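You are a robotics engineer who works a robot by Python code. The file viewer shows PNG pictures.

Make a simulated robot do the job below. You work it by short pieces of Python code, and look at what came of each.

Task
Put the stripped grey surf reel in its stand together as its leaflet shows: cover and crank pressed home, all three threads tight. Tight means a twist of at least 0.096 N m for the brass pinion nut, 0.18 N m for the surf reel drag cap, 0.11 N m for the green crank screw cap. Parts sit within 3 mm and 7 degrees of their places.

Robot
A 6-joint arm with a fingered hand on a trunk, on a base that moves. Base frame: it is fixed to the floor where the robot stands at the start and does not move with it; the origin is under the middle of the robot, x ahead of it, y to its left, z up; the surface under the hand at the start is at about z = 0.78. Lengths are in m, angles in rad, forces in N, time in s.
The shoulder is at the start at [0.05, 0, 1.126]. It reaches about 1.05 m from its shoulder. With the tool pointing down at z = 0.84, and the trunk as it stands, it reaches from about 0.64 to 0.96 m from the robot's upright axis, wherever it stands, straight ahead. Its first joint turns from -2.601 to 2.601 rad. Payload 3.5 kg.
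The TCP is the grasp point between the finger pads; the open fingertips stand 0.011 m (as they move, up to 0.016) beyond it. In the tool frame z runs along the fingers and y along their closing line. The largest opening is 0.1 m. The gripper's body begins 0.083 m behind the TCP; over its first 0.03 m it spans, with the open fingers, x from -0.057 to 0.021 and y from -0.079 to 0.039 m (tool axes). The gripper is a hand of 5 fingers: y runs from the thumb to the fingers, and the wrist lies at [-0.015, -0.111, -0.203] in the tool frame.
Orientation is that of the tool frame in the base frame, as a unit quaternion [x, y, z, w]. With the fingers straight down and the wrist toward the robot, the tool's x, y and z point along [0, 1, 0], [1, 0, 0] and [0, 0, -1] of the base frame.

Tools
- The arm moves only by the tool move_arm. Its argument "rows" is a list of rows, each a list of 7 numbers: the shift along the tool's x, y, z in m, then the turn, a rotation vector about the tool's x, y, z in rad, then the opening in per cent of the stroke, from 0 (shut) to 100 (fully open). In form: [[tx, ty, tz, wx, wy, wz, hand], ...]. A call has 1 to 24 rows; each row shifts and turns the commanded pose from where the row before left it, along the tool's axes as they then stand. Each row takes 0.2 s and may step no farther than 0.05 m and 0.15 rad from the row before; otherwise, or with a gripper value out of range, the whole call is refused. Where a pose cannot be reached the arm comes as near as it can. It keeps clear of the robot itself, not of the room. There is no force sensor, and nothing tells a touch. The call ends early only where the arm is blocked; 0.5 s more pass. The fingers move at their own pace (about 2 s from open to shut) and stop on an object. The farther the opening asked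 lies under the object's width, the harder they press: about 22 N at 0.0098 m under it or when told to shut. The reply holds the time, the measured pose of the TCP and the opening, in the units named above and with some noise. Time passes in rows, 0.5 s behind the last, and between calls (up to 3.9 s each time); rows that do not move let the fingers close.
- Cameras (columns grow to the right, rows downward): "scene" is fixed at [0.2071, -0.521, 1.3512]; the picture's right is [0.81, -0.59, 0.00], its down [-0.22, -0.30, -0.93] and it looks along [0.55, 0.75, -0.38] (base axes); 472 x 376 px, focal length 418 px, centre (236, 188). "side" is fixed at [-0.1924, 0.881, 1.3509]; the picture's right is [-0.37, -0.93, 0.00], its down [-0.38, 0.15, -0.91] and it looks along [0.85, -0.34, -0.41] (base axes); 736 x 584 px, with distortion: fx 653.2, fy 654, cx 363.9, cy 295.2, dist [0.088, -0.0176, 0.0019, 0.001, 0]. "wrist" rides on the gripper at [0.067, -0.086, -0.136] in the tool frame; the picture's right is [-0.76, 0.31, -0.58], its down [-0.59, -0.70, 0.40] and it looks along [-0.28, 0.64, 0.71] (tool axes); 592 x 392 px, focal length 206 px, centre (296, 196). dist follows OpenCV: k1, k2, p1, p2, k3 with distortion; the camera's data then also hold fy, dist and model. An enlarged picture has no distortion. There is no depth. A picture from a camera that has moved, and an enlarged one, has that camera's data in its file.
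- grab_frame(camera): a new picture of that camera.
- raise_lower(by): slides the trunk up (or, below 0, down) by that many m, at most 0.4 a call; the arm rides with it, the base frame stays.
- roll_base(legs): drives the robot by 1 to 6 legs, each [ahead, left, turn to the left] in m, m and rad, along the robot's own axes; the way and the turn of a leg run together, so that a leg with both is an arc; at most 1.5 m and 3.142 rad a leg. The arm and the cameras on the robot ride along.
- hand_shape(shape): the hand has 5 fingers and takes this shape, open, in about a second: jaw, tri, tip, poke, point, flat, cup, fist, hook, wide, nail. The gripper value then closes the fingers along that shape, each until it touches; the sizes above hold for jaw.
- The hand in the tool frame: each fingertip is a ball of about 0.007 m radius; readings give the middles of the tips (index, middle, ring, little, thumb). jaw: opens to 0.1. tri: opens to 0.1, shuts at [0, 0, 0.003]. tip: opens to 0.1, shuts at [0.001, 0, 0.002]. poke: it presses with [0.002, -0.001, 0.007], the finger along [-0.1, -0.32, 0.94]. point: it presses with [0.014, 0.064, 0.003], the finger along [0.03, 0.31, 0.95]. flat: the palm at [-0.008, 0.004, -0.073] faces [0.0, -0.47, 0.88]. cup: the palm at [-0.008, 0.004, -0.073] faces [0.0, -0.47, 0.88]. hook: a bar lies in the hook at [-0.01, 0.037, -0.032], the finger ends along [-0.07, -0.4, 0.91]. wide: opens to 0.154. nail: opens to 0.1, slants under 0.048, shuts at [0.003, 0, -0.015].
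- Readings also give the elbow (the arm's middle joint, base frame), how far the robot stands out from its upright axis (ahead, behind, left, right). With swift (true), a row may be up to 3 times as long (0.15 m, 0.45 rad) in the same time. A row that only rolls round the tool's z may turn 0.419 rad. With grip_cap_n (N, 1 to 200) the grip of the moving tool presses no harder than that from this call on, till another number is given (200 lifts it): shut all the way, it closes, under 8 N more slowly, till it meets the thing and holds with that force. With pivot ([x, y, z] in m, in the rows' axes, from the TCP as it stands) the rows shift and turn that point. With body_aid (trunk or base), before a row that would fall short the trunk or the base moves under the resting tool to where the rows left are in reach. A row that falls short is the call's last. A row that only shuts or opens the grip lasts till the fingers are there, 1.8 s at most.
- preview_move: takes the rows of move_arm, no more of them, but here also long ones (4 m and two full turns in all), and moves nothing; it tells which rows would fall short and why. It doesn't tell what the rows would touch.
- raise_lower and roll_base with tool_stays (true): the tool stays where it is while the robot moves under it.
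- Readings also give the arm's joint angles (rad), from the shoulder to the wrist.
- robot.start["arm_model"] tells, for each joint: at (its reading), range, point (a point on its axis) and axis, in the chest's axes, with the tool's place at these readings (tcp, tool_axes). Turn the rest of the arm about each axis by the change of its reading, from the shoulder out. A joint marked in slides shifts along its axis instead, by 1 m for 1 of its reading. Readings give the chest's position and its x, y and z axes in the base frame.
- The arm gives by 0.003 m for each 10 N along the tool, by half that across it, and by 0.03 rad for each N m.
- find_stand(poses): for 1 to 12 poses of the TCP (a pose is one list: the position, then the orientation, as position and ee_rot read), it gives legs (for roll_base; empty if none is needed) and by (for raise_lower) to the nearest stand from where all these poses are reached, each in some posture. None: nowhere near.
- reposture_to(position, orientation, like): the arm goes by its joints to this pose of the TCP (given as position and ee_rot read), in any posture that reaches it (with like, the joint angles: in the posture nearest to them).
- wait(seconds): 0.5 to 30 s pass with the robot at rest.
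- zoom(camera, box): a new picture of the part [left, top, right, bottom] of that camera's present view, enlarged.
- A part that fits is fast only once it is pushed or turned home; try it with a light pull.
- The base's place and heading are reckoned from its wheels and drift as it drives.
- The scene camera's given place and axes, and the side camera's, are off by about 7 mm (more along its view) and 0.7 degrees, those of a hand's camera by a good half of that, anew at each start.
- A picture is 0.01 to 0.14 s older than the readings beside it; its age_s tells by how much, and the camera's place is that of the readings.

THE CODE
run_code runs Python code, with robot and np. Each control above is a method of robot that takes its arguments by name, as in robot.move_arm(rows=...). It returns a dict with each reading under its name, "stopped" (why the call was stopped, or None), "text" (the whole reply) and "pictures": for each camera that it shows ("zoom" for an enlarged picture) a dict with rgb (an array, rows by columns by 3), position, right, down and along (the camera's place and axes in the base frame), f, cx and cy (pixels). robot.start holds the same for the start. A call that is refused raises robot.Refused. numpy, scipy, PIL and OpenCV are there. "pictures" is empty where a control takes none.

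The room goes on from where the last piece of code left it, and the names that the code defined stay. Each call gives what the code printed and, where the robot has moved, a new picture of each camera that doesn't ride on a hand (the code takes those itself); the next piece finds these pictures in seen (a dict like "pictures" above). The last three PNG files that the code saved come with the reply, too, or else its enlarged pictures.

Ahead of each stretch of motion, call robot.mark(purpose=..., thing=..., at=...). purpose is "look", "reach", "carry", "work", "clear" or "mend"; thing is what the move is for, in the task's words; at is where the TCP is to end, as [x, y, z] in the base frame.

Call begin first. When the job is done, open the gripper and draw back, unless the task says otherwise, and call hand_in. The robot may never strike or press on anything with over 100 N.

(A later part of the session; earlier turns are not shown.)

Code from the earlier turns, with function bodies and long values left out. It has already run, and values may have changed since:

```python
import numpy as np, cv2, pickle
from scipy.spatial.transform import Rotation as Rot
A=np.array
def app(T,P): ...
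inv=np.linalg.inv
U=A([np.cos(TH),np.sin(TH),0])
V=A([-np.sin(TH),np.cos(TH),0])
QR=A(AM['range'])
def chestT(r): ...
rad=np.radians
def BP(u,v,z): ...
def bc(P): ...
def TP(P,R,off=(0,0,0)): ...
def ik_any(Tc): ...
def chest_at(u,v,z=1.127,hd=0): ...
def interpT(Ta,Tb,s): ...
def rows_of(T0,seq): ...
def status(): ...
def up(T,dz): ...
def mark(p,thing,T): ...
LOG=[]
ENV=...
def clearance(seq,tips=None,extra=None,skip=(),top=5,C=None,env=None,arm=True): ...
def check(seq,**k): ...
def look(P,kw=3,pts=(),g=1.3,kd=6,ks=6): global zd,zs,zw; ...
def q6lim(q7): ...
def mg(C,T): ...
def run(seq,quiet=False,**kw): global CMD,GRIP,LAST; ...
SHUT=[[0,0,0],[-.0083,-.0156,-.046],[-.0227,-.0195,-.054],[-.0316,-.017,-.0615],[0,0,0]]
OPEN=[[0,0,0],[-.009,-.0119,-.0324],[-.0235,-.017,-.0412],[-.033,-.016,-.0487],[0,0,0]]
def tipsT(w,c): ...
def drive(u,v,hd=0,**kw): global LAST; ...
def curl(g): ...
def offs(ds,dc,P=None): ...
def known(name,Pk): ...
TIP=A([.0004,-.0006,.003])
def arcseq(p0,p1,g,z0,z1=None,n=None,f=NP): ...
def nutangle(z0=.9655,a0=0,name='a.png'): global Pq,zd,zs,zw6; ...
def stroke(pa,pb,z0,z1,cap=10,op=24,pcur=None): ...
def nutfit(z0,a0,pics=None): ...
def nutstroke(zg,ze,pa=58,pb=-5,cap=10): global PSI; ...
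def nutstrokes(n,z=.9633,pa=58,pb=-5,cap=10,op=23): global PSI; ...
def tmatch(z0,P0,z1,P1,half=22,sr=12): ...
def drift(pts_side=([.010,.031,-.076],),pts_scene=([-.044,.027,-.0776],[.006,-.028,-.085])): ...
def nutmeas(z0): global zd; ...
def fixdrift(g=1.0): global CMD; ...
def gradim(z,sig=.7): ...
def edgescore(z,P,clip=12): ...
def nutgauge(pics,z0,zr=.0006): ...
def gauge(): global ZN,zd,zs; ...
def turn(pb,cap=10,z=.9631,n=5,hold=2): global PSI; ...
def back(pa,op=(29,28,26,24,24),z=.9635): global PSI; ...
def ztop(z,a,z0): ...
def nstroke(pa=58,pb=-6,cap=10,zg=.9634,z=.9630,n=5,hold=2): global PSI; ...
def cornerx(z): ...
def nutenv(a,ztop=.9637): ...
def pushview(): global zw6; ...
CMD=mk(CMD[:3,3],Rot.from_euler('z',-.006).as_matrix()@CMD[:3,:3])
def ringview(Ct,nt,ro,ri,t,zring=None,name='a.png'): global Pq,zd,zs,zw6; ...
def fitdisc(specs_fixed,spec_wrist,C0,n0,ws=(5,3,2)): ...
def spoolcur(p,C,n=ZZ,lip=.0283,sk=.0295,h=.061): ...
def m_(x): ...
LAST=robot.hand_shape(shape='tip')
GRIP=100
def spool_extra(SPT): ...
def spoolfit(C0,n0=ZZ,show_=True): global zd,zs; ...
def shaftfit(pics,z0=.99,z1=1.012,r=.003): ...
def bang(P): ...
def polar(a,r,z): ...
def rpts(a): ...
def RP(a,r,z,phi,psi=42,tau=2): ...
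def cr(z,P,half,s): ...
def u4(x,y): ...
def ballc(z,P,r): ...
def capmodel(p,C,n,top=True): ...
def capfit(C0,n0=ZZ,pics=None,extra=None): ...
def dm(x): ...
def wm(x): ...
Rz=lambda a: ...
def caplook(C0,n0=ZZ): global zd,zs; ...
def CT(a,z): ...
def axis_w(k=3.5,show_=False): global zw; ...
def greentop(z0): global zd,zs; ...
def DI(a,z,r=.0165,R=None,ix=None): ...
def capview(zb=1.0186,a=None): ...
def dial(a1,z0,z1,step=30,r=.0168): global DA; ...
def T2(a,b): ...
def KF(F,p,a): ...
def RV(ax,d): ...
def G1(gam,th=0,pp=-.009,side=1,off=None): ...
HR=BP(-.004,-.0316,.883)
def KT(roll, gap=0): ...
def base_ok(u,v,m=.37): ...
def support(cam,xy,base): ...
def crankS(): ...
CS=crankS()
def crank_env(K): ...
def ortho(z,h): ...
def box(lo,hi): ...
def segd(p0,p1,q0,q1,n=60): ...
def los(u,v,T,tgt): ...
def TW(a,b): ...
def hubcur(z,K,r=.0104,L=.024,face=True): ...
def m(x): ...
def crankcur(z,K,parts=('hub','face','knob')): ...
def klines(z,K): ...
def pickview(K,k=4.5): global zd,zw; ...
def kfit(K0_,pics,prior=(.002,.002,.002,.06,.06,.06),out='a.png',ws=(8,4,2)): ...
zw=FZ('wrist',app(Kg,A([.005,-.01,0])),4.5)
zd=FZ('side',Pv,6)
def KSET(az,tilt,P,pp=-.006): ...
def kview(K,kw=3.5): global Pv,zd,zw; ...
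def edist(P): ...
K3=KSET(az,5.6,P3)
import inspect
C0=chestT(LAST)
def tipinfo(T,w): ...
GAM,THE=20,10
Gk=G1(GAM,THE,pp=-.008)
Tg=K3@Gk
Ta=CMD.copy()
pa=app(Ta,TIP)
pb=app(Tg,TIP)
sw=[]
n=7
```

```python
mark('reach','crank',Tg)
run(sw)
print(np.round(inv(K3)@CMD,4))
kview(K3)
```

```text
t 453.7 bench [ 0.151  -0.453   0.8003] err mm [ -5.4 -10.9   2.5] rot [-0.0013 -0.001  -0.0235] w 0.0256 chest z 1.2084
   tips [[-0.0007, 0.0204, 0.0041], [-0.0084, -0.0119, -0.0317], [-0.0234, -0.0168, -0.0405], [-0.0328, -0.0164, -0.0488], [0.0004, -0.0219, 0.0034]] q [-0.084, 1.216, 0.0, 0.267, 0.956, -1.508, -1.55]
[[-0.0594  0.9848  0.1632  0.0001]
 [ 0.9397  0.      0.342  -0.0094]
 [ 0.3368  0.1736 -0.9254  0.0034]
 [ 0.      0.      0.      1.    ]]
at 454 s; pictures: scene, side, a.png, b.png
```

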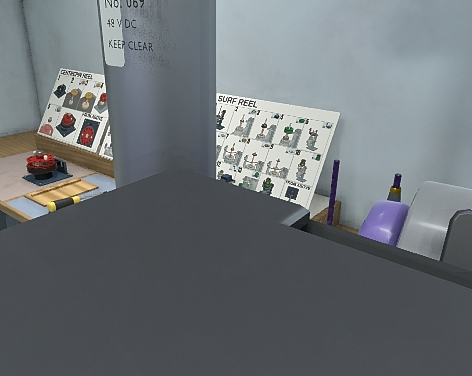

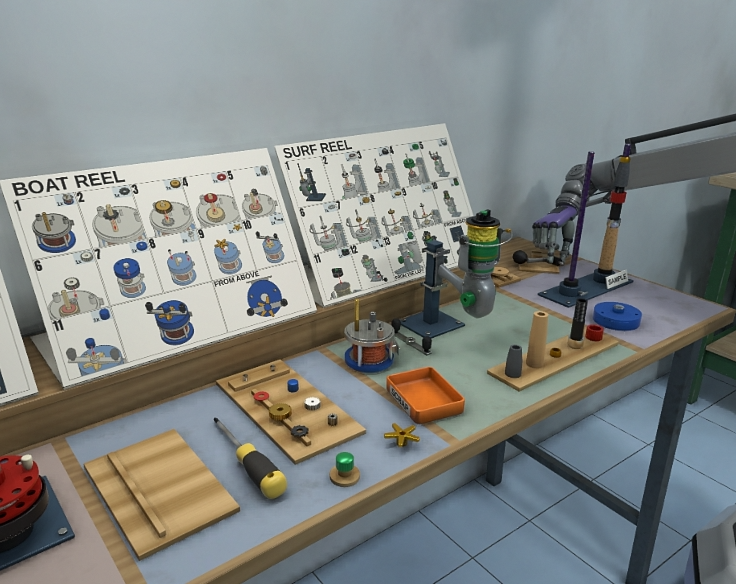

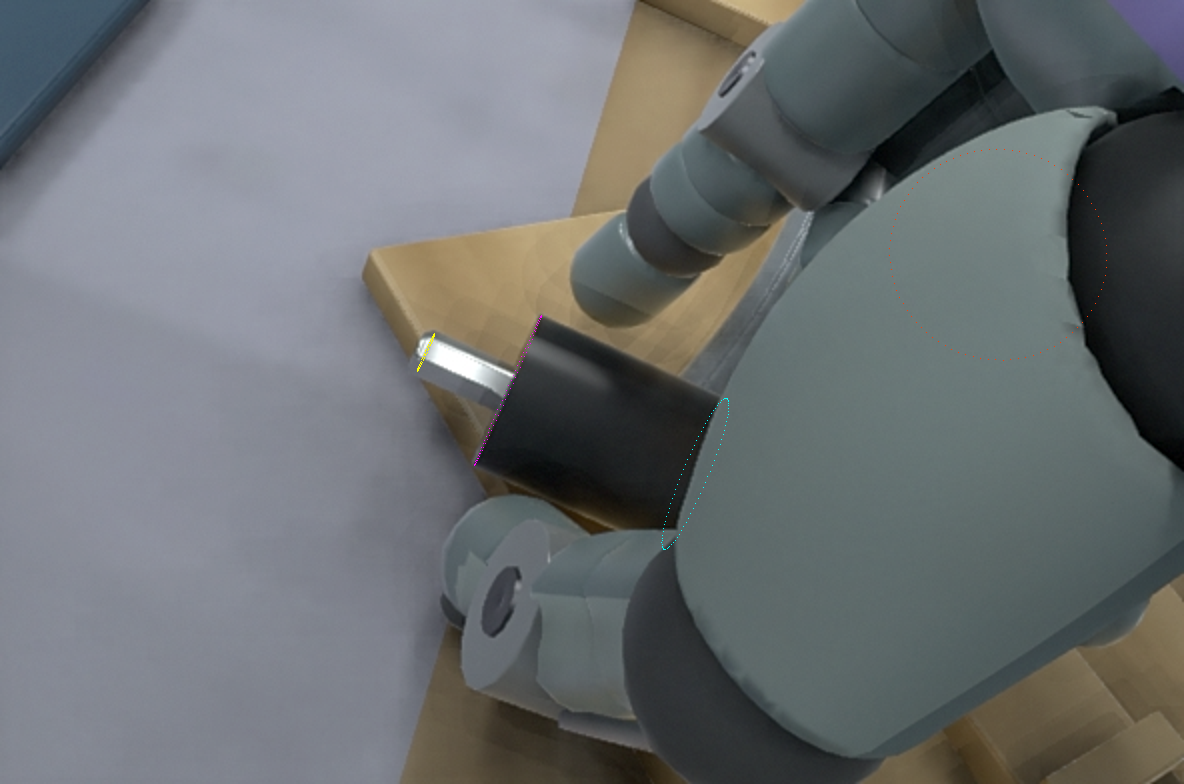

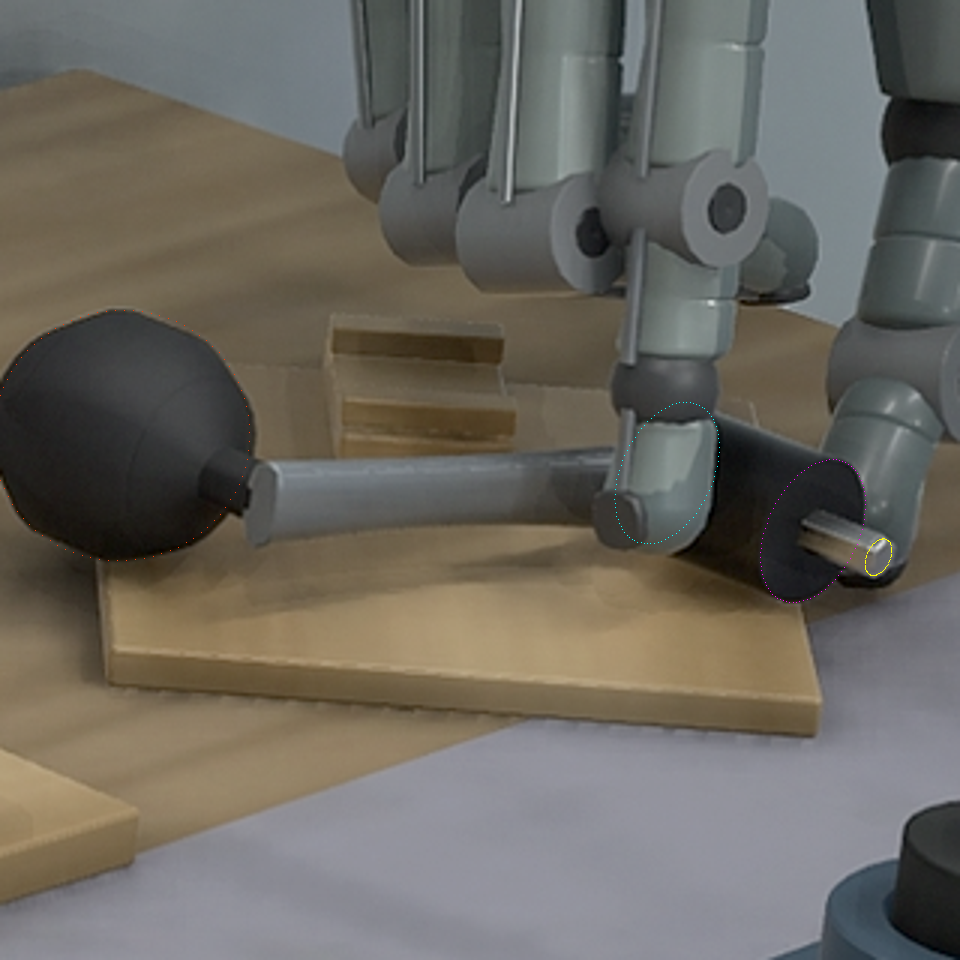

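```python
r=run([(CMD.copy(),0)]+[(CMD.copy(),0)]*2,grip_cap_n=20)
kview(K3)
```

```text
t 455.5 bench [ 0.1507 -0.453   0.8002] err mm [ -5.6 -11.    2.4] rot [-0.004  -0.0007 -0.027 ] w 0.0128 chest z 1.2084
   tips [[0.0009, 0.0142, 0.0034], [-0.0085, -0.0172, -0.0439], [-0.023, -0.02, -0.0509], [-0.0311, -0.0176, -0.0598], [-0.0005, -0.0143, 0.0022]] q [-0.084, 1.216, 0.0, 0.267, 0.955, -1.508, -1.548]
at 455 s; pictures: scene, side, a.png, b.png
```

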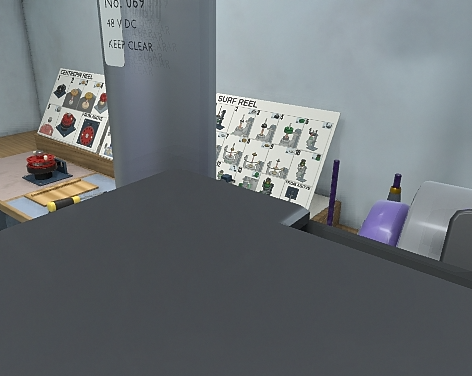

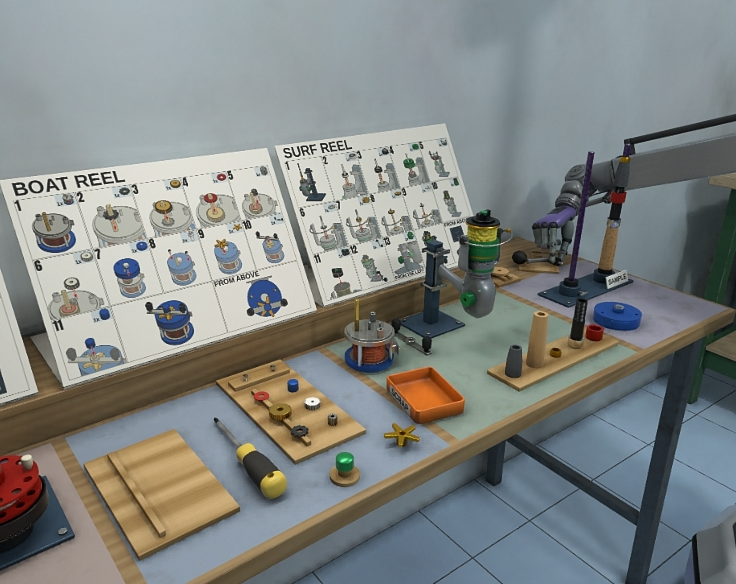

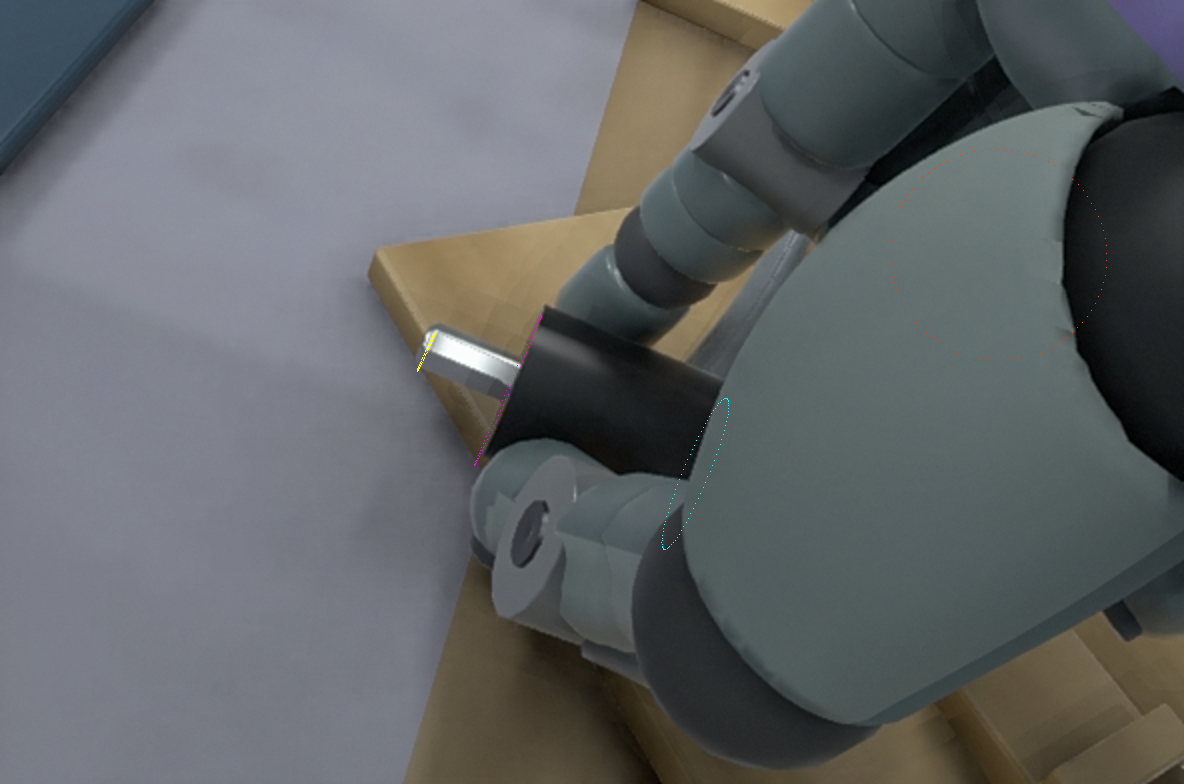

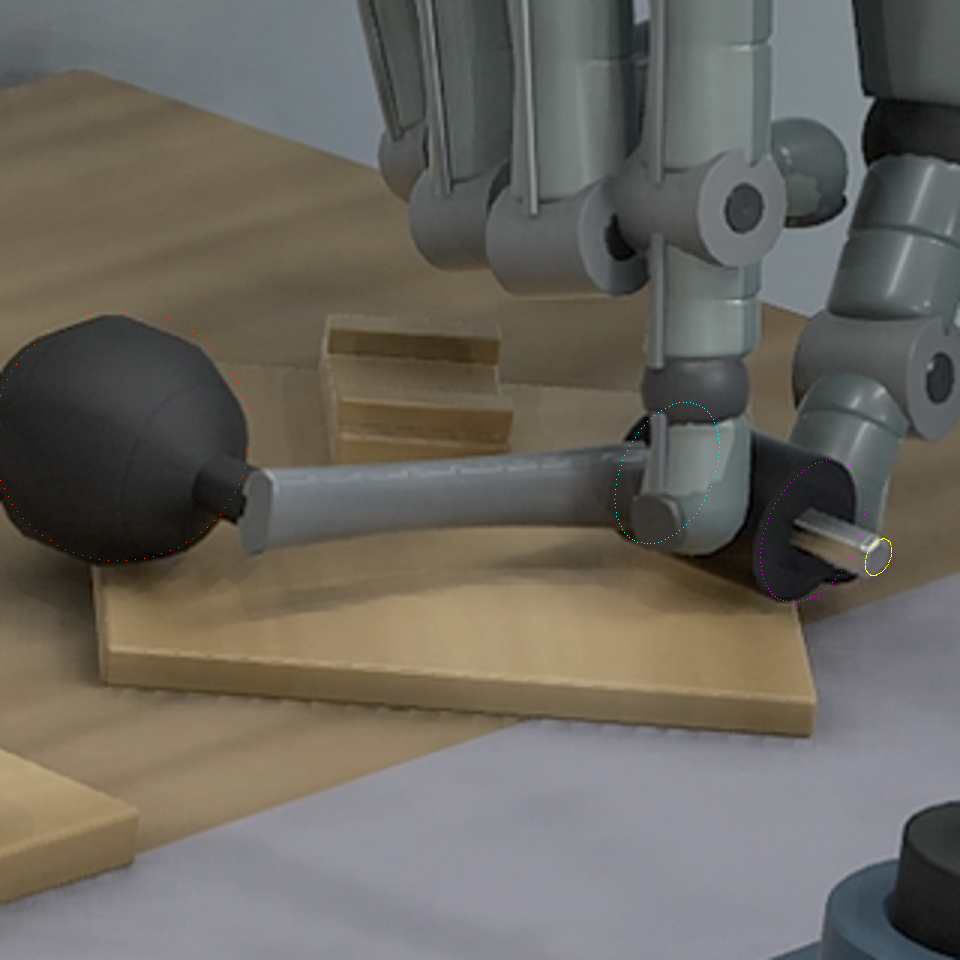

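```python
print([k for k in LAST if k not in('pictures','text')])
for T,g,r in LOG[-12:]: print(round(r['time'],1) if 'time' in r else '',g,r.get('opening',r.get('width')),[k for k in r if 'tip' in k] and np.round(A(r[[k for k in r if 'tip' in k][0]])[[0,4]],4).tolist())
K4=kfit(K3,[(zw,['hub','pin']),(zd,['face','pin','knob','stem'])],out='c.png')
Tk=inv(K4)@CMD
print(np.round(Tk,4))
print('index',app(Tk,A([0.0009, 0.0142, 0.0034])).round(4),'thumb',app(Tk,A([-0.0005, -0.0143, 0.0022])).round(4))
```

```text
['stopped', 'clock', 'position', 'ee_rot', 'grip_width', 'shape', 'fingertips', 'joint angles', 'elbow', "joints allow a turn about the tool's z of", 'trunk travel left (down, up)', 'robot x, y, heading', 'stands out', 'chest position', 'chest axes']
 36 None [[0.0012, 0.0234, 0.0038], [0.0003, -0.0257, 0.003]]
 30.25581395348837 None [[-0.0004, 0.0221, 0.0042], [0.0006, -0.0245, 0.0033]]
 30 None [[-0.0004, 0.0221, 0.0042], [0.0006, -0.0245, 0.0033]]
 28 None [[0.0006, 0.0208, 0.0043], [0.0009, -0.0232, 0.003]]
 28 None [[0.0006, 0.0208, 0.0043], [0.0009, -0.0232, 0.003]]
 0 None [[-0.0001, 0.0163, 0.0028], [0.0005, -0.0131, 0.0032]]
 0 None [[-0.0001, 0.0163, 0.0028], [0.0, -0.0122, 0.0027]]
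 0 None [[-0.0001, 0.0163, 0.0028], [0.0, -0.0122, 0.0027]]
 0 None [[-0.0001, 0.0163, 0.0028], [0.0, -0.0122, 0.0027]]
 28 None [[-0.0007, 0.0204, 0.0041], [0.0004, -0.0219, 0.0034]]
 28 None [[-0.0007, 0.0204, 0.0041], [0.0004, -0.0219, 0.0034]]
 0 None [[0.0009, 0.0142, 0.0034], [-0.0005, -0.0143, 0.0022]]
fit [ 1.2  -0.63  0.2 ] [-0.78  0.69  2.31] 0.32415629786898553
[[-0.0257  0.9818  0.1882 -0.0015]
 [ 0.9367 -0.0421  0.3475 -0.0088]
 [ 0.3491  0.1852 -0.9186  0.0031]
 [ 0.      0.      0.      1.    ]]
index [ 0.0131 -0.0073  0.0029] thumb [-0.0151 -0.0079 -0.0017]
at 455 s; pictures: c.png
```

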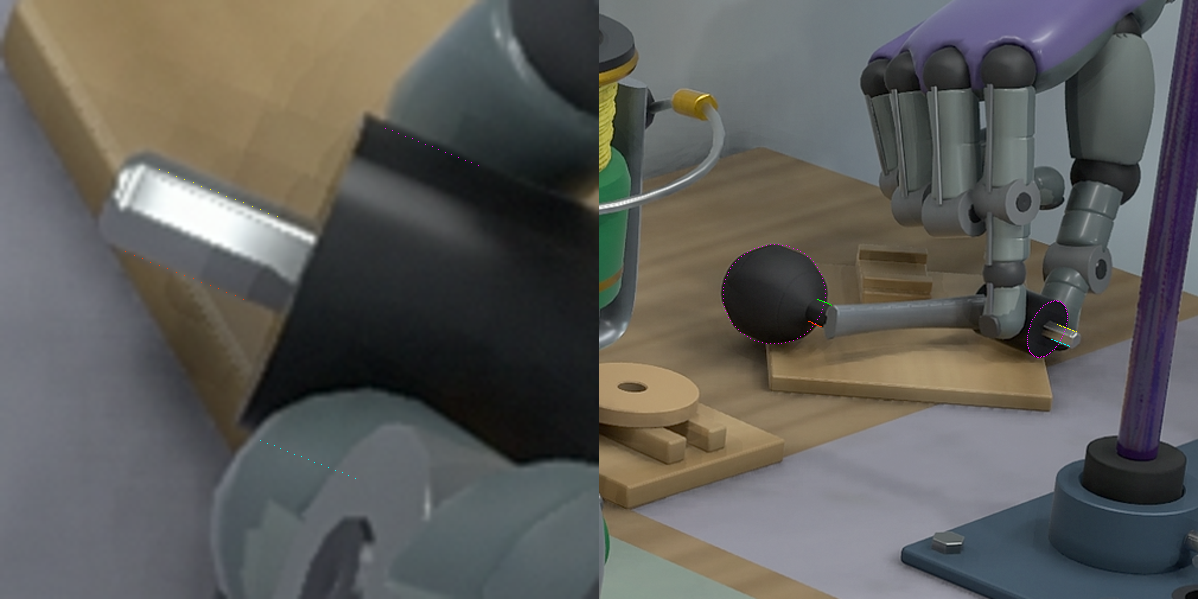

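```python
GK=inv(K4)@CMD
ENV.pop('crank',None)
def csT(GK): 
    S=CS.copy();S[:,:3]=A([app(inv(GK),p) for p in CS[:,:3]]);return S
CSt=csT(GK)
def KP(u,v,z,roll,yaw=0,pit=0):
    K=KT(roll,0);R=Rot.from_euler('z',rad(yaw)).as_matrix()@RV(U,pit)@K[:3,:3];return mk2(R,BP(u,v,z))
def mk2(R,P): T=np.eye(4);T[:3,:3]=R;T[:3,3]=P;return T
print('K4 bench',bc(K4[:3,3]),[np.round([K4[:3,i]@U,K4[:3,i]@V,K4[2,i]],3) for i in range(3)])
for vb in (-.25,-.28):
    Cf=chest_at(-.52,vb,1.2084)
    print('stand',vb,'los',los(-.52,vb,KT(90,.015)@GK,bc(HR)))
    for z in (.883,.95,1.02,1.1,1.2):
        print(z,[(u,round(mg(Cf,KP(u,-.09,z,90)@GK),2)) for u in (-.1,-.07,-.04,-.004,.03)])
    T=KT(90,0)@GK;print(ik_any(inv(Cf)@T).round(3),mg(Cf,T))
    for gap in (.06,.03,.015,0,-.005): print(gap,round(mg(Cf,KT(90,gap)@GK),3),end=' | ')
    print()
```

```text
K4 bench [ 0.1505 -0.442   0.7947] [array([0.034, 0.996, 0.085]), array([-0.999,  0.035, -0.017]), array([-0.02 , -0.085,  0.996])]
stand -0.25 los 0.021
0.883 [(-0.1, np.float64(0.11)), (-0.07, np.float64(0.09)), (-0.04, np.float64(0.08)), (-0.004, np.float64(0.06)), (0.03, np.float64(0.04))]
0.95 [(-0.1, np.float64(-0.0)), (-0.07, np.float64(-0.01)), (-0.04, np.float64(-0.02)), (-0.004, np.float64(-0.03)), (0.03, np.float64(-0.04))]
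1.02 [(-0.1, np.float64(-0.12)), (-0.07, np.float64(-0.12)), (-0.04, np.float64(-0.13)), (-0.004, np.float64(-0.14)), (0.03, np.float64(-0.14))]
1.1 [(-0.1, np.float64(-0.25)), (-0.07, np.float64(-0.25)), (-0.04, np.float64(-0.25)), (-0.004, np.float64(-0.25)), (0.03, np.float64(-0.25))]
1.2 [(-0.1, np.float64(-0.41)), (-0.07, np.float64(-0.4)), (-0.04, np.float64(-0.4)), (-0.004, np.float64(-0.39)), (0.03, np.float64(-0.38))]
[-0.204  1.301  0.     0.188  0.408 -1.919  0.568] 0.08779751128934343
0.06 0.058 | 0.03 0.073 | 0.015 0.08 | 0 0.088 | -0.005 0.09 | 
stand -0.28 los 0.012
0.883 [(-0.1, np.float64(0.12)), (-0.07, np.float64(0.11)), (-0.04, np.float64(0.09)), (-0.004, np.float64(0.07)), (0.03, np.float64(0.06))]
0.95 [(-0.1, np.float64(0.02)), (-0.07, np.float64(0.01)), (-0.04, np.float64(-0.01)), (-0.004, np.float64(-0.02)), (0.03, np.float64(-0.03))]
1.02 [(-0.1, np.float64(-0.1)), (-0.07, np.float64(-0.1)), (-0.04, np.float64(-0.11)), (-0.004, np.float64(-0.12)), (0.03, np.float64(-0.12))]
1.1 [(-0.1, np.float64(-0.23)), (-0.07, np.float64(-0.23)), (-0.04, np.float64(-0.23)), (-0.004, np.float64(-0.23)), (0.03, np.float64(-0.23))]
1.2 [(-0.1, np.float64(-0.38)), (-0.07, np.float64(-0.38)), (-0.04, np.float64(-0.37)), (-0.004, np.float64(-0.37)), (0.03, np.float64(-0.36))]
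[-0.249  1.304  0.     0.194  0.434 -1.904  0.611] 0.10319084863529882
0.06 0.073 | 0.03 0.088 | 0.015 0.095 | 0 0.103 | -0.005 0.106 |
at 455 s; pictures: none, as the robot has not moved
```

```python
for z in (1.08,1.12,1.15):
    for u in (0.0,.05,.1):
        print(z,u,[(roll,round(mg(C0,KP(u,-.52,z,roll)@GK),2)) for roll in (-30,-15,0,15,30,45)])
Cf=chest_at(-.52,-.26,1.2084)
seq=[(KT(90,g)@GK,0) for g in (.03,.015,0)]
print(clearance(seq,tips=tipsT(.0128,SHUT),C=Cf,top=10))
print(clearance(seq,tips=tipsT(.0256,curl(28)),C=Cf,top=10))
T=KT(90,0)@GK
for nm,p in (('wrist',[-.015,-.111,-.203]),('cam',[.067,-.086,-.136])): print(nm,bc(app(T,A(p))).round(3))
```

```text
1.08 0.0 [(-30, np.float64(-0.98)), (-15, np.float64(-0.89)), (0, np.float64(-0.7)), (15, np.float64(-0.45)), (30, np.float64(-0.16)), (45, np.float64(0.12))]
1.08 0.05 [(-30, np.float64(-0.74)), (-15, np.float64(-0.65)), (0, np.float64(-0.45)), (15, np.float64(-0.2)), (30, np.float64(0.08)), (45, np.float64(0.37))]
1.08 0.1 [(-30, np.float64(-0.5)), (-15, np.float64(-0.4)), (0, np.float64(-0.21)), (15, np.float64(0.05)), (30, np.float64(0.33)), (45, np.float64(0.39))]
1.12 0.0 [(-30, np.float64(-1.01)), (-15, np.float64(-0.89)), (0, np.float64(-0.67)), (15, np.float64(-0.4)), (30, np.float64(-0.11)), (45, np.float64(0.17))]
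1.12 0.05 [(-30, np.float64(-0.77)), (-15, np.float64(-0.64)), (0, np.float64(-0.43)), (15, np.float64(-0.16)), (30, np.float64(0.12)), (45, np.float64(0.31))]
1.12 0.1 [(-30, np.float64(-0.52)), (-15, np.float64(-0.39)), (0, np.float64(-0.18)), (15, np.float64(0.08)), (30, np.float64(0.37)), (45, np.float64(0.33))]
1.15 0.0 [(-30, np.float64(-1.01)), (-15, np.float64(-0.86)), (0, np.float64(-0.63)), (15, np.float64(-0.36)), (30, np.float64(-0.07)), (45, np.float64(0.21))]
1.15 0.05 [(-30, np.float64(-0.77)), (-15, np.float64(-0.62)), (0, np.float64(-0.39)), (15, np.float64(-0.12)), (30, np.float64(0.17)), (45, np.float64(0.27))]
1.15 0.1 [(-30, np.float64(-0.52)), (-15, np.float64(-0.38)), (0, np.float64(-0.15)), (15, np.float64(0.12)), (30, np.float64(0.4)), (45, np.float64(0.29))]
[('thumb', 'hubs', 0.7, 2), ('index', 'hubs', 3.5, 2), ('thumb', 'body', 5.3, 2), ('index', 'body', 5.9, 2), ('thumb', 'rotor', 14.6, 2), ('cam', 'clamps', 15.3, 2), ('thumb', 'shaft', 16.9, 2), ('thumb', 'nutS', 22.7, 2), ('index', 'nutS', 23.5, 2), ('palm', 'clamps', 23.6, 2)]
[('thumb', 'hubs', 4.8, 2), ('thumb', 'body', 5.2, 2), ('index', 'body', 6.5, 2), ('index', 'hubs', 8.3, 2), ('thumb', 'rotor', 10.1, 2), ('thumb', 'shaft', 13.6, 2), ('cam', 'clamps', 15.3, 2), ('thumb', 'nutS', 22.5, 2), ('palm', 'clamps', 23.6, 2), ('index', 'nutS', 23.7, 2)]
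wrist [ 0.16  -0.12   1.031]
cam [ 0.131 -0.021  0.996]
at 455 s; pictures: none, as the robot has not moved
```

```python
b0=bc(C0[:3,3]);print(b0)
Cf=chest_at(-.52,-.26,1.2084);D=Cf@inv(C0)
tp=tipsT(.0128,SHUT)
def driveclear(T,top=3):
    out=[]
    for s in np.linspace(0,1,15):
        C=interpT(C0,Cf,s);out+=[(c[2],c[0],c[1]) for c in clearance([(C@inv(C0)@T,0)],tips=tp,extra=CSt,C=C,top=2)]
    out.sort();seen_=[];o=[]
    for c in out:
        if c[1:] not in seen_: seen_.append(c[1:]);o.append(c)
    return o[:top]
for z in (1.0,1.04,1.08):
    for u in (.11,.14):
        for roll in (30,45,60):
            T=KP(u,-.50,z,roll)@GK;m=mg(C0,T)
            if m>0.03: print(z,u,roll,round(m,2),driveclear(T))
```

```text
[-0.5314 -0.6604  1.2084]
1.0 0.11 30 0.35 [(23.6, 'thumb', 'sample'), (23.9, 'palm', 'sample'), (24.3, 'wrist', 'sample')]
1.0 0.11 45 0.53 [(35.5, 'thumb', 'sample'), (36.4, 'held', 'leaf'), (44.7, 'held', 'sample')]
1.0 0.11 60 0.29 [(40.1, 'thumb', 'sample'), (43.3, 'held', 'leaf'), (44.7, 'held', 'sample')]
1.0 0.14 30 0.5 [(7.4, 'held', 'leaf'), (45.1, 'wrist', 'sample'), (51.7, 'palm', 'sample')]
1.0 0.14 45 0.53 [(10.1, 'held', 'leaf'), (43.9, 'index', 'leaf'), (65.5, 'thumb', 'sample')]
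1.0 0.14 60 0.29 [(16.9, 'held', 'leaf'), (25.9, 'index', 'leaf'), (34.7, 'palm', 'leaf')]
1.04 0.11 30 0.36 [(25.5, 'thumb', 'sample'), (36.7, 'thumb', 'purple'), (44.7, 'held', 'sample')]
1.04 0.11 45 0.47 [(35.5, 'thumb', 'sample'), (44.7, 'held', 'sample'), (46.9, 'thumb', 'purple')]
1.04 0.11 60 0.24 [(40.1, 'thumb', 'sample'), (44.7, 'held', 'sample'), (51.4, 'thumb', 'purple')]
1.04 0.14 30 0.51 [(26.5, 'held', 'leaf'), (54.4, 'thumb', 'sample'), (65.8, 'thumb', 'purple')]
1.04 0.14 45 0.47 [(29.2, 'held', 'leaf'), (63.0, 'index', 'leaf'), (65.5, 'thumb', 'sample')]
1.04 0.14 60 0.24 [(36.0, 'held', 'leaf'), (44.9, 'index', 'leaf'), (52.2, 'palm', 'leaf')]
1.08 0.11 30 0.39 [(32.1, 'thumb', 'sample'), (42.9, 'thumb', 'purple'), (44.7, 'held', 'sample')]
1.08 0.11 45 0.4 [(37.2, 'thumb', 'sample'), (44.7, 'held', 'sample'), (48.5, 'thumb', 'purple')]
1.08 0.11 60 0.18 [(40.2, 'thumb', 'sample'), (44.7, 'held', 'sample'), (51.5, 'thumb', 'purple')]
1.08 0.14 30 0.53 [(45.6, 'held', 'leaf'), (60.5, 'thumb', 'sample'), (71.6, 'thumb', 'purple')]
1.08 0.14 45 0.41 [(48.2, 'held', 'leaf'), (67.1, 'thumb', 'sample'), (74.7, 'held', 'sample')]
1.08 0.14 60 0.18 [(55.1, 'held', 'leaf'), (64.0, 'index', 'leaf'), (70.1, 'thumb', 'sample')]
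at 455 s; pictures: none, as the robot has not moved
```

```python
Tc=KP(.12,-.50,1.06,45)@GK
T0=CMD.copy();p0=app(T0,TIP);p1=app(Tc,TIP)
def lpath(n=16):
    o=[]
    for i in range(1,n+1):
        t=i/n;s=(1-np.cos(np.pi*t))/2
        P=p0+(p1-p0)*A([s**2,s**2,s])
        h=P[2]-p0[2];a=np.clip((h-.008)/(p1[2]-p0[2]-.008),0,1)
        a=.5*a+.5*t**1.5 if h>.008 else 0
        R=interpT(T0,Tc,a)[:3,:3];o.append((TP(P,R,TIP),0))
    return o
sq=lpath(20)
rows=A(rows_of(CMD,sq));print(np.round(np.linalg.norm(rows[:,:3],axis=1)*1000),np.round(np.linalg.norm(rows[:,3:6],axis=1),2))
print([round(float(mg(C0,T)),2) for T,g in sq])
print([round(float(app(T@inv(GK),A([.0645,-.062,0]))[2]-.0165),3) for T,g in sq])
check(sq[2:],tips=tp,extra=CSt,top=8)
print(driveclear(Tc,5))
```

```text
[ 2.  5.  8. 11. 14. 16. 18. 20. 21. 21. 22. 21. 21. 19. 17. 15. 12.  9.  6.  2.] [0.   0.   0.07 0.06 0.08 0.09 0.1  0.1  0.11 0.11 0.12 0.12 0.12 0.11 0.11 0.1  0.1  0.09 0.08 0.07]
[0.06, 0.05, 0.05, 0.06, 0.08, 0.1, 0.15, 0.23, 0.44, 0.59, 0.65, 0.64, 0.63, 0.6, 0.57, 0.54, 0.51, 0.48, 0.46, 0.44]
[0.786, 0.791, 0.796, 0.804, 0.814, 0.826, 0.839, 0.853, 0.869, 0.885, 0.902, 0.918, 0.934, 0.949, 0.963, 0.974, 0.984, 0.992, 0.996, 0.998]
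18 rows; margin 0.05 dq max [0.01 0.04 0.   0.01 0.06 0.03 0.14] end q [-0.14  1.69  0.    0.14  0.24 -1.57  0.38]
  clear [('held', 'table', 15.1, 0), ('thumb', 'table', 18.9, 0), ('index', 'table', 25.7, 0), ('held', 'cradle', 37.3, 0), ('ring', 'table', 49.5, 0), ('middle', 'table', 54.4, 0), ('little', 'table', 54.4, 0), ('held', 'rodplate', 58.5, 0)]
[(45.6, 'thumb', 'sample'), (54.7, 'held', 'sample'), (56.3, 'held', 'leaf'), (57.0, 'thumb', 'purple'), (66.1, 'held', 'purple')]
at 455 s; pictures: none, as the robot has not moved
```

```python
mark('carry','crank',KT(90,0)@GK)
run(sq[:3])
Kh=CMD@inv(GK);kview(Kh)
K5=kfit(Kh,[(zw,['hub','pin']),(zd,['face','pin','knob','stem'])],out='c.png')
```

```text
t 456.6 bench [ 0.152  -0.4528  0.8133] err mm [ -4.5 -10.2   1. ] rot [ 0.0022  0.0003 -0.023 ] w 0.0128 chest z 1.2084
   tips [[0.0009, 0.0142, 0.0034], [-0.0081, -0.0158, -0.0485], [-0.0236, -0.019, -0.0547], [-0.0317, -0.0163, -0.0618], [-0.0005, -0.0143, 0.0022]] q [-0.086, 1.236, 0.0, 0.258, 0.948, -1.491, -1.473]
fit [ 0.6   0.33 -0.36] [0.49 0.02 0.71] 0.29332671391551846
at 457 s; pictures: scene, side, a.png, b.png, c.png
```

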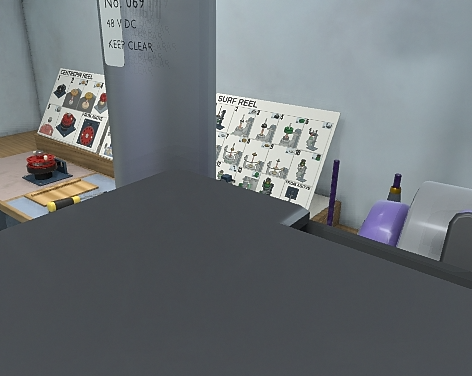

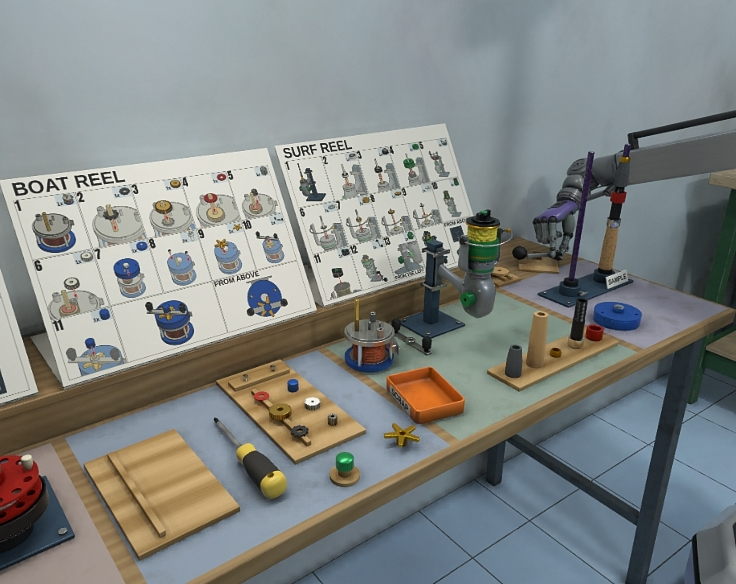

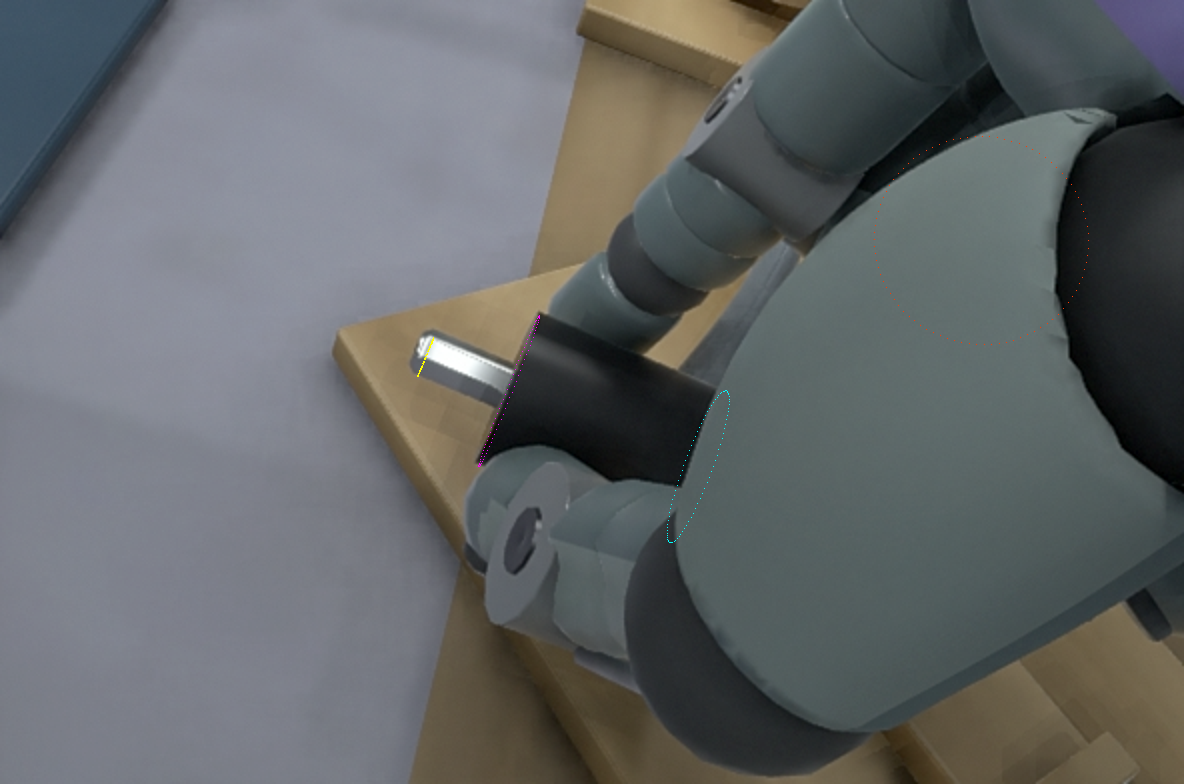

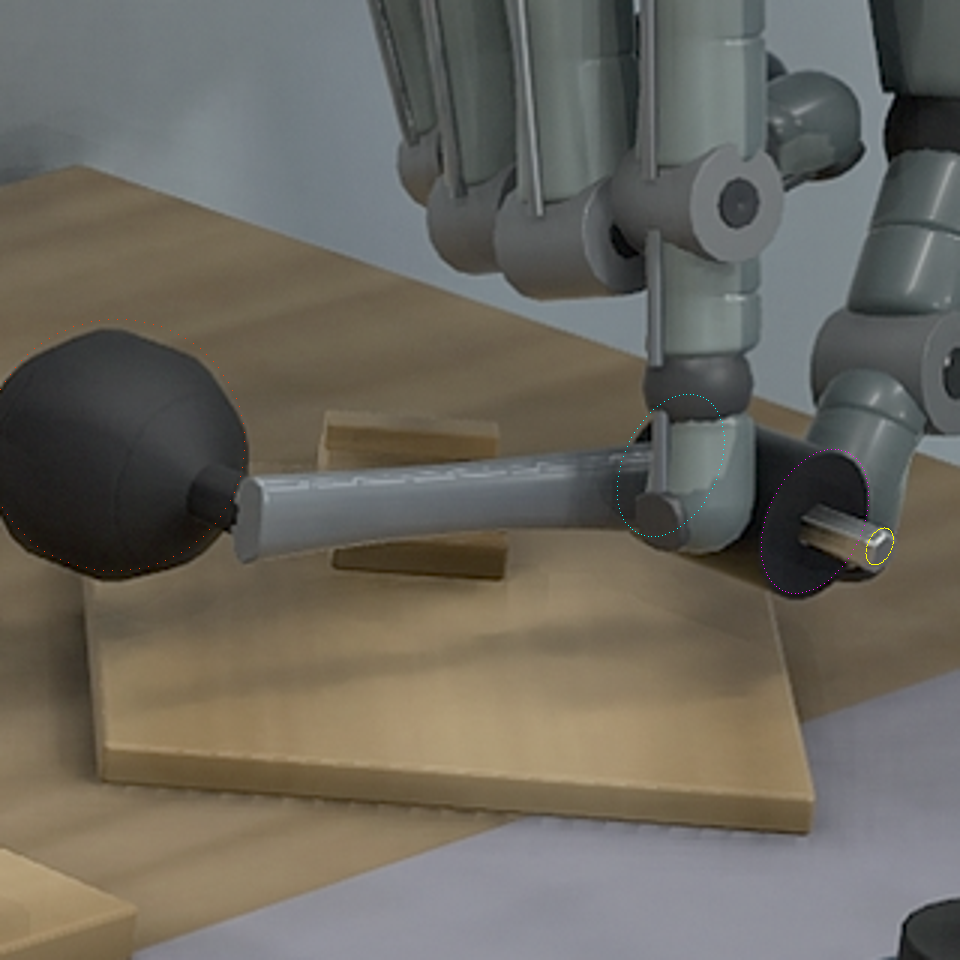

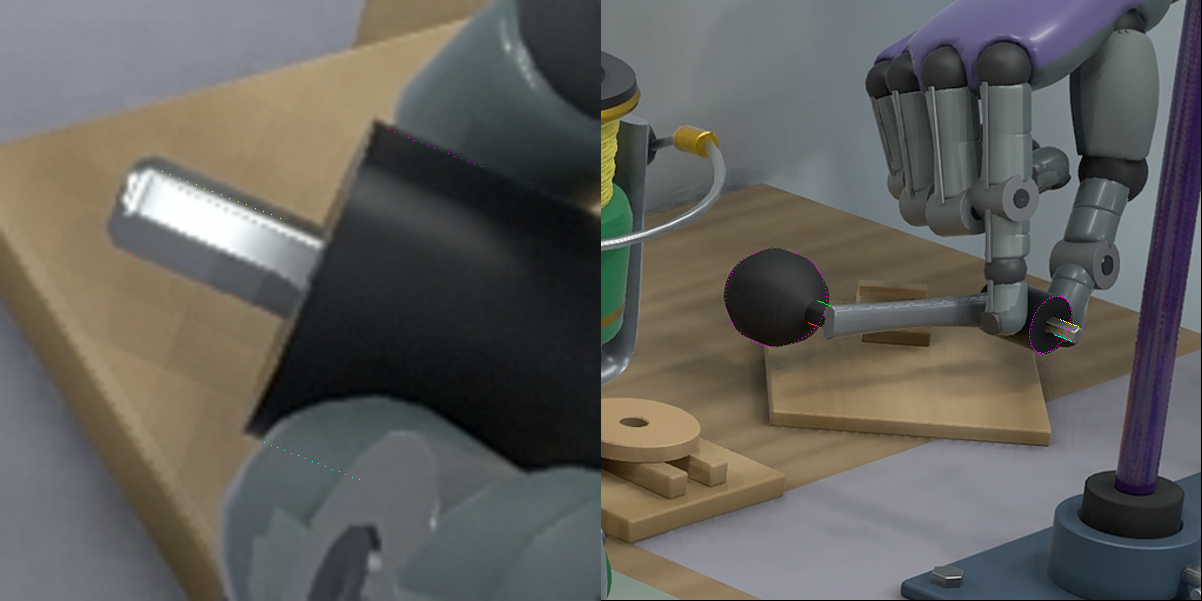

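```python
run(sq[3:])
Kh=CMD@inv(GK);kview(Kh)
```

```text
t 460.5 bench [ 0.1124 -0.5148  1.0653] err mm [-6.8 -8.2  2.1] rot [-0.0012  0.0004 -0.0224] w 0.0127 chest z 1.2084
   tips [[0.0009, 0.0142, 0.0034], [-0.0081, -0.0158, -0.0485], [-0.0236, -0.019, -0.0547], [-0.0317, -0.0163, -0.0618], [-0.0005, -0.0143, 0.0022]] q [-0.131, 1.695, 0.0, 0.129, 0.241, -1.574, 0.389]
at 460 s; pictures: scene, side, a.png, b.png
```

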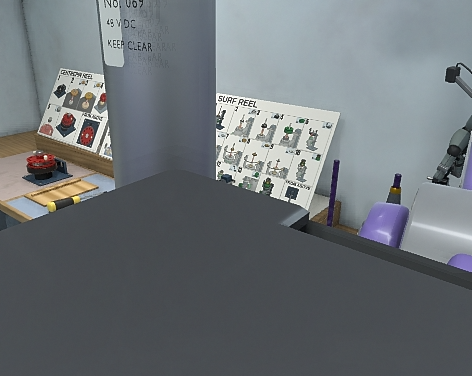

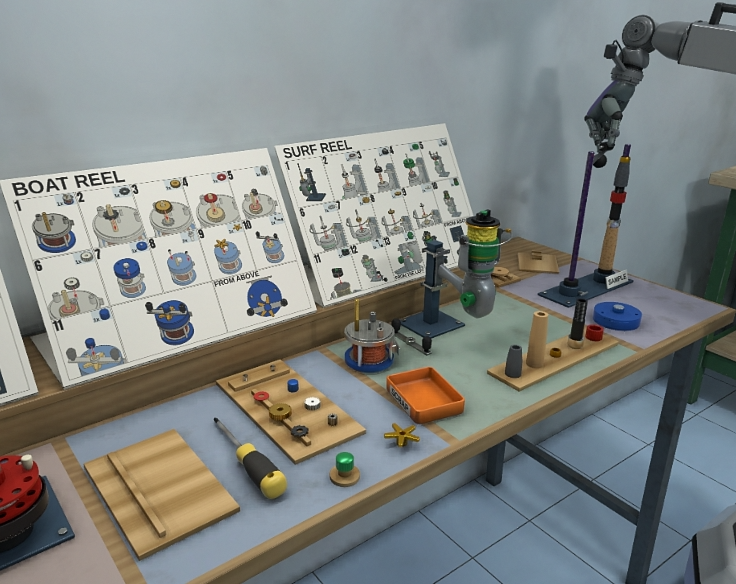

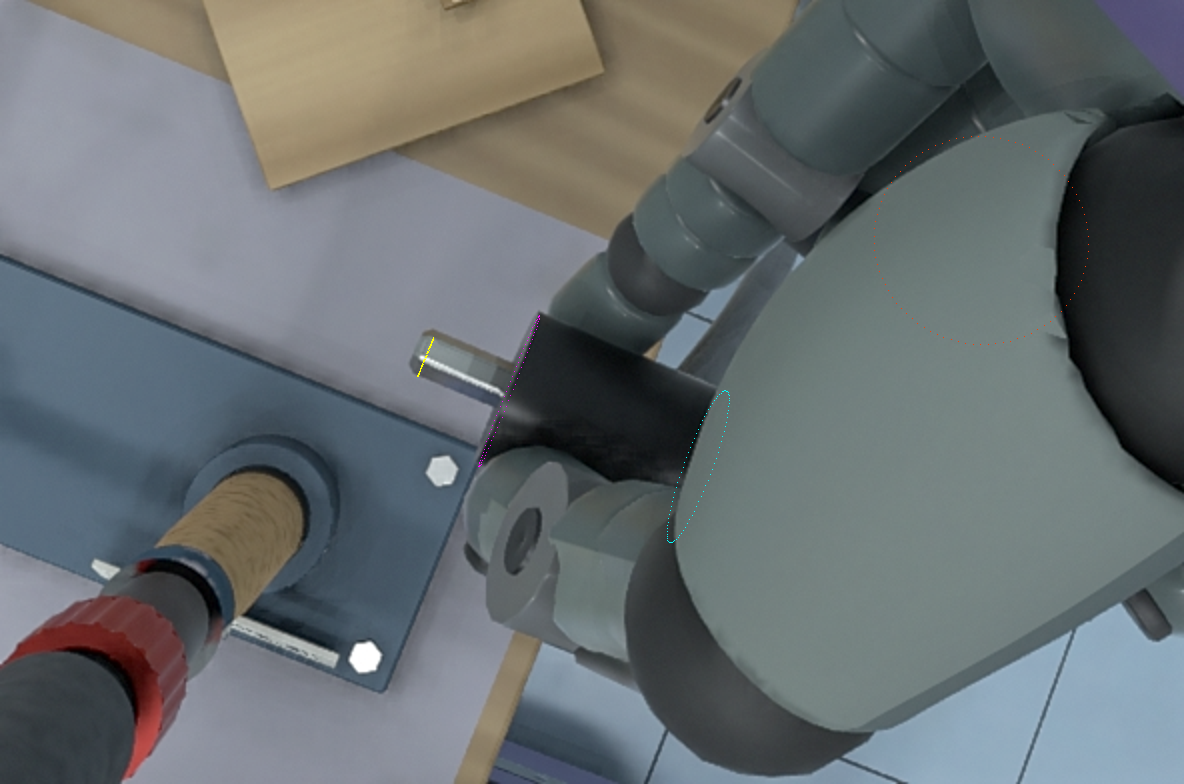

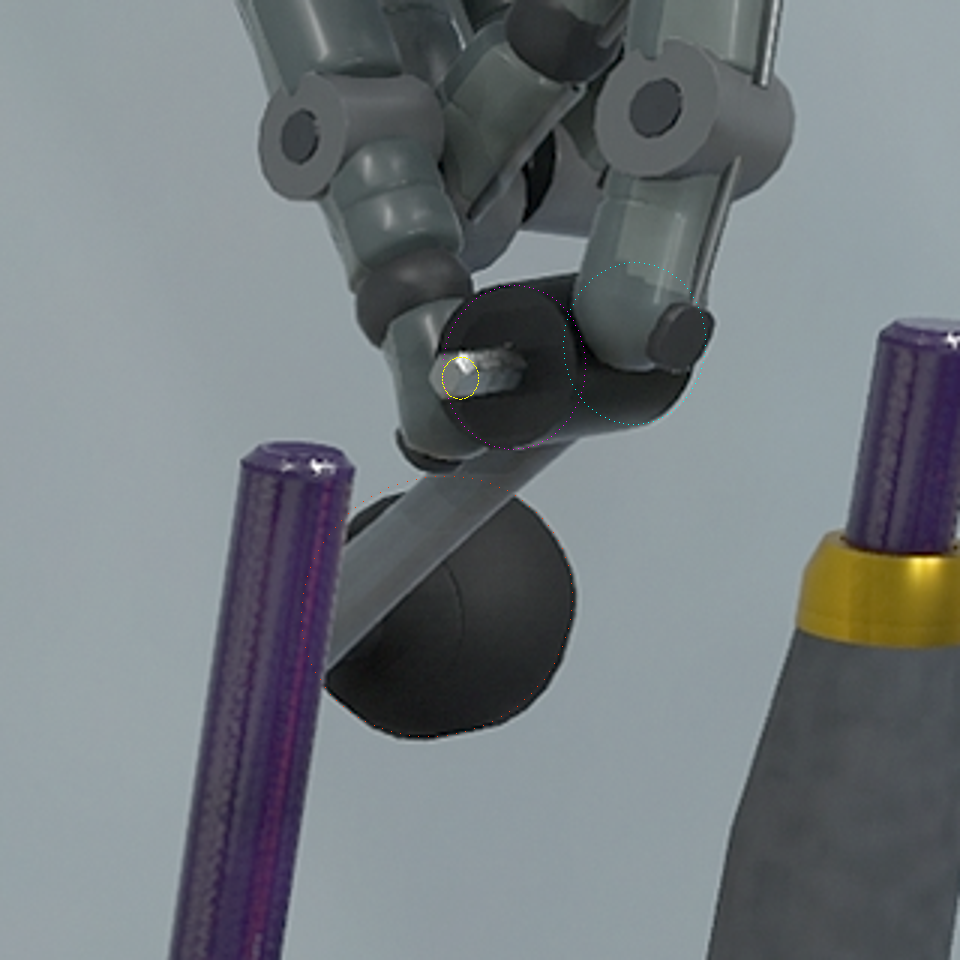

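```python
drive(-.52,-.255)
Kh=CMD@inv(GK);print(bc(Kh[:3,3]))
look(Kh[:3,3],kw=1.5,kd=3,ks=3,pts=[Kh[:3,3],HR,app(Kh,A([.0645,-.062,0]))])
```

```text
leg [ 0.006  0.406 -0.002]
reading - guess [ -7.7306 -10.7591   0.2675]
t 463.0 bench [ 0.125  -0.1249  1.0652] err mm [ -8.9 -11.1   2. ] rot [-0.0012  0.0004 -0.0174] w 0.0127 chest z 1.2078
   tips [[0.0009, 0.0142, 0.0034], [-0.0081, -0.0158, -0.0485], [-0.0236, -0.019, -0.0547], [-0.0317, -0.0163, -0.0618], [0.0008, -0.0146, 0.0026]] q [-0.127, 1.695, 0.0, 0.129, 0.241, -1.576, 0.384]
[ 0.1355 -0.1079  1.06  ]
at 463 s; pictures: scene, side, a.png, b.png, c.png
```

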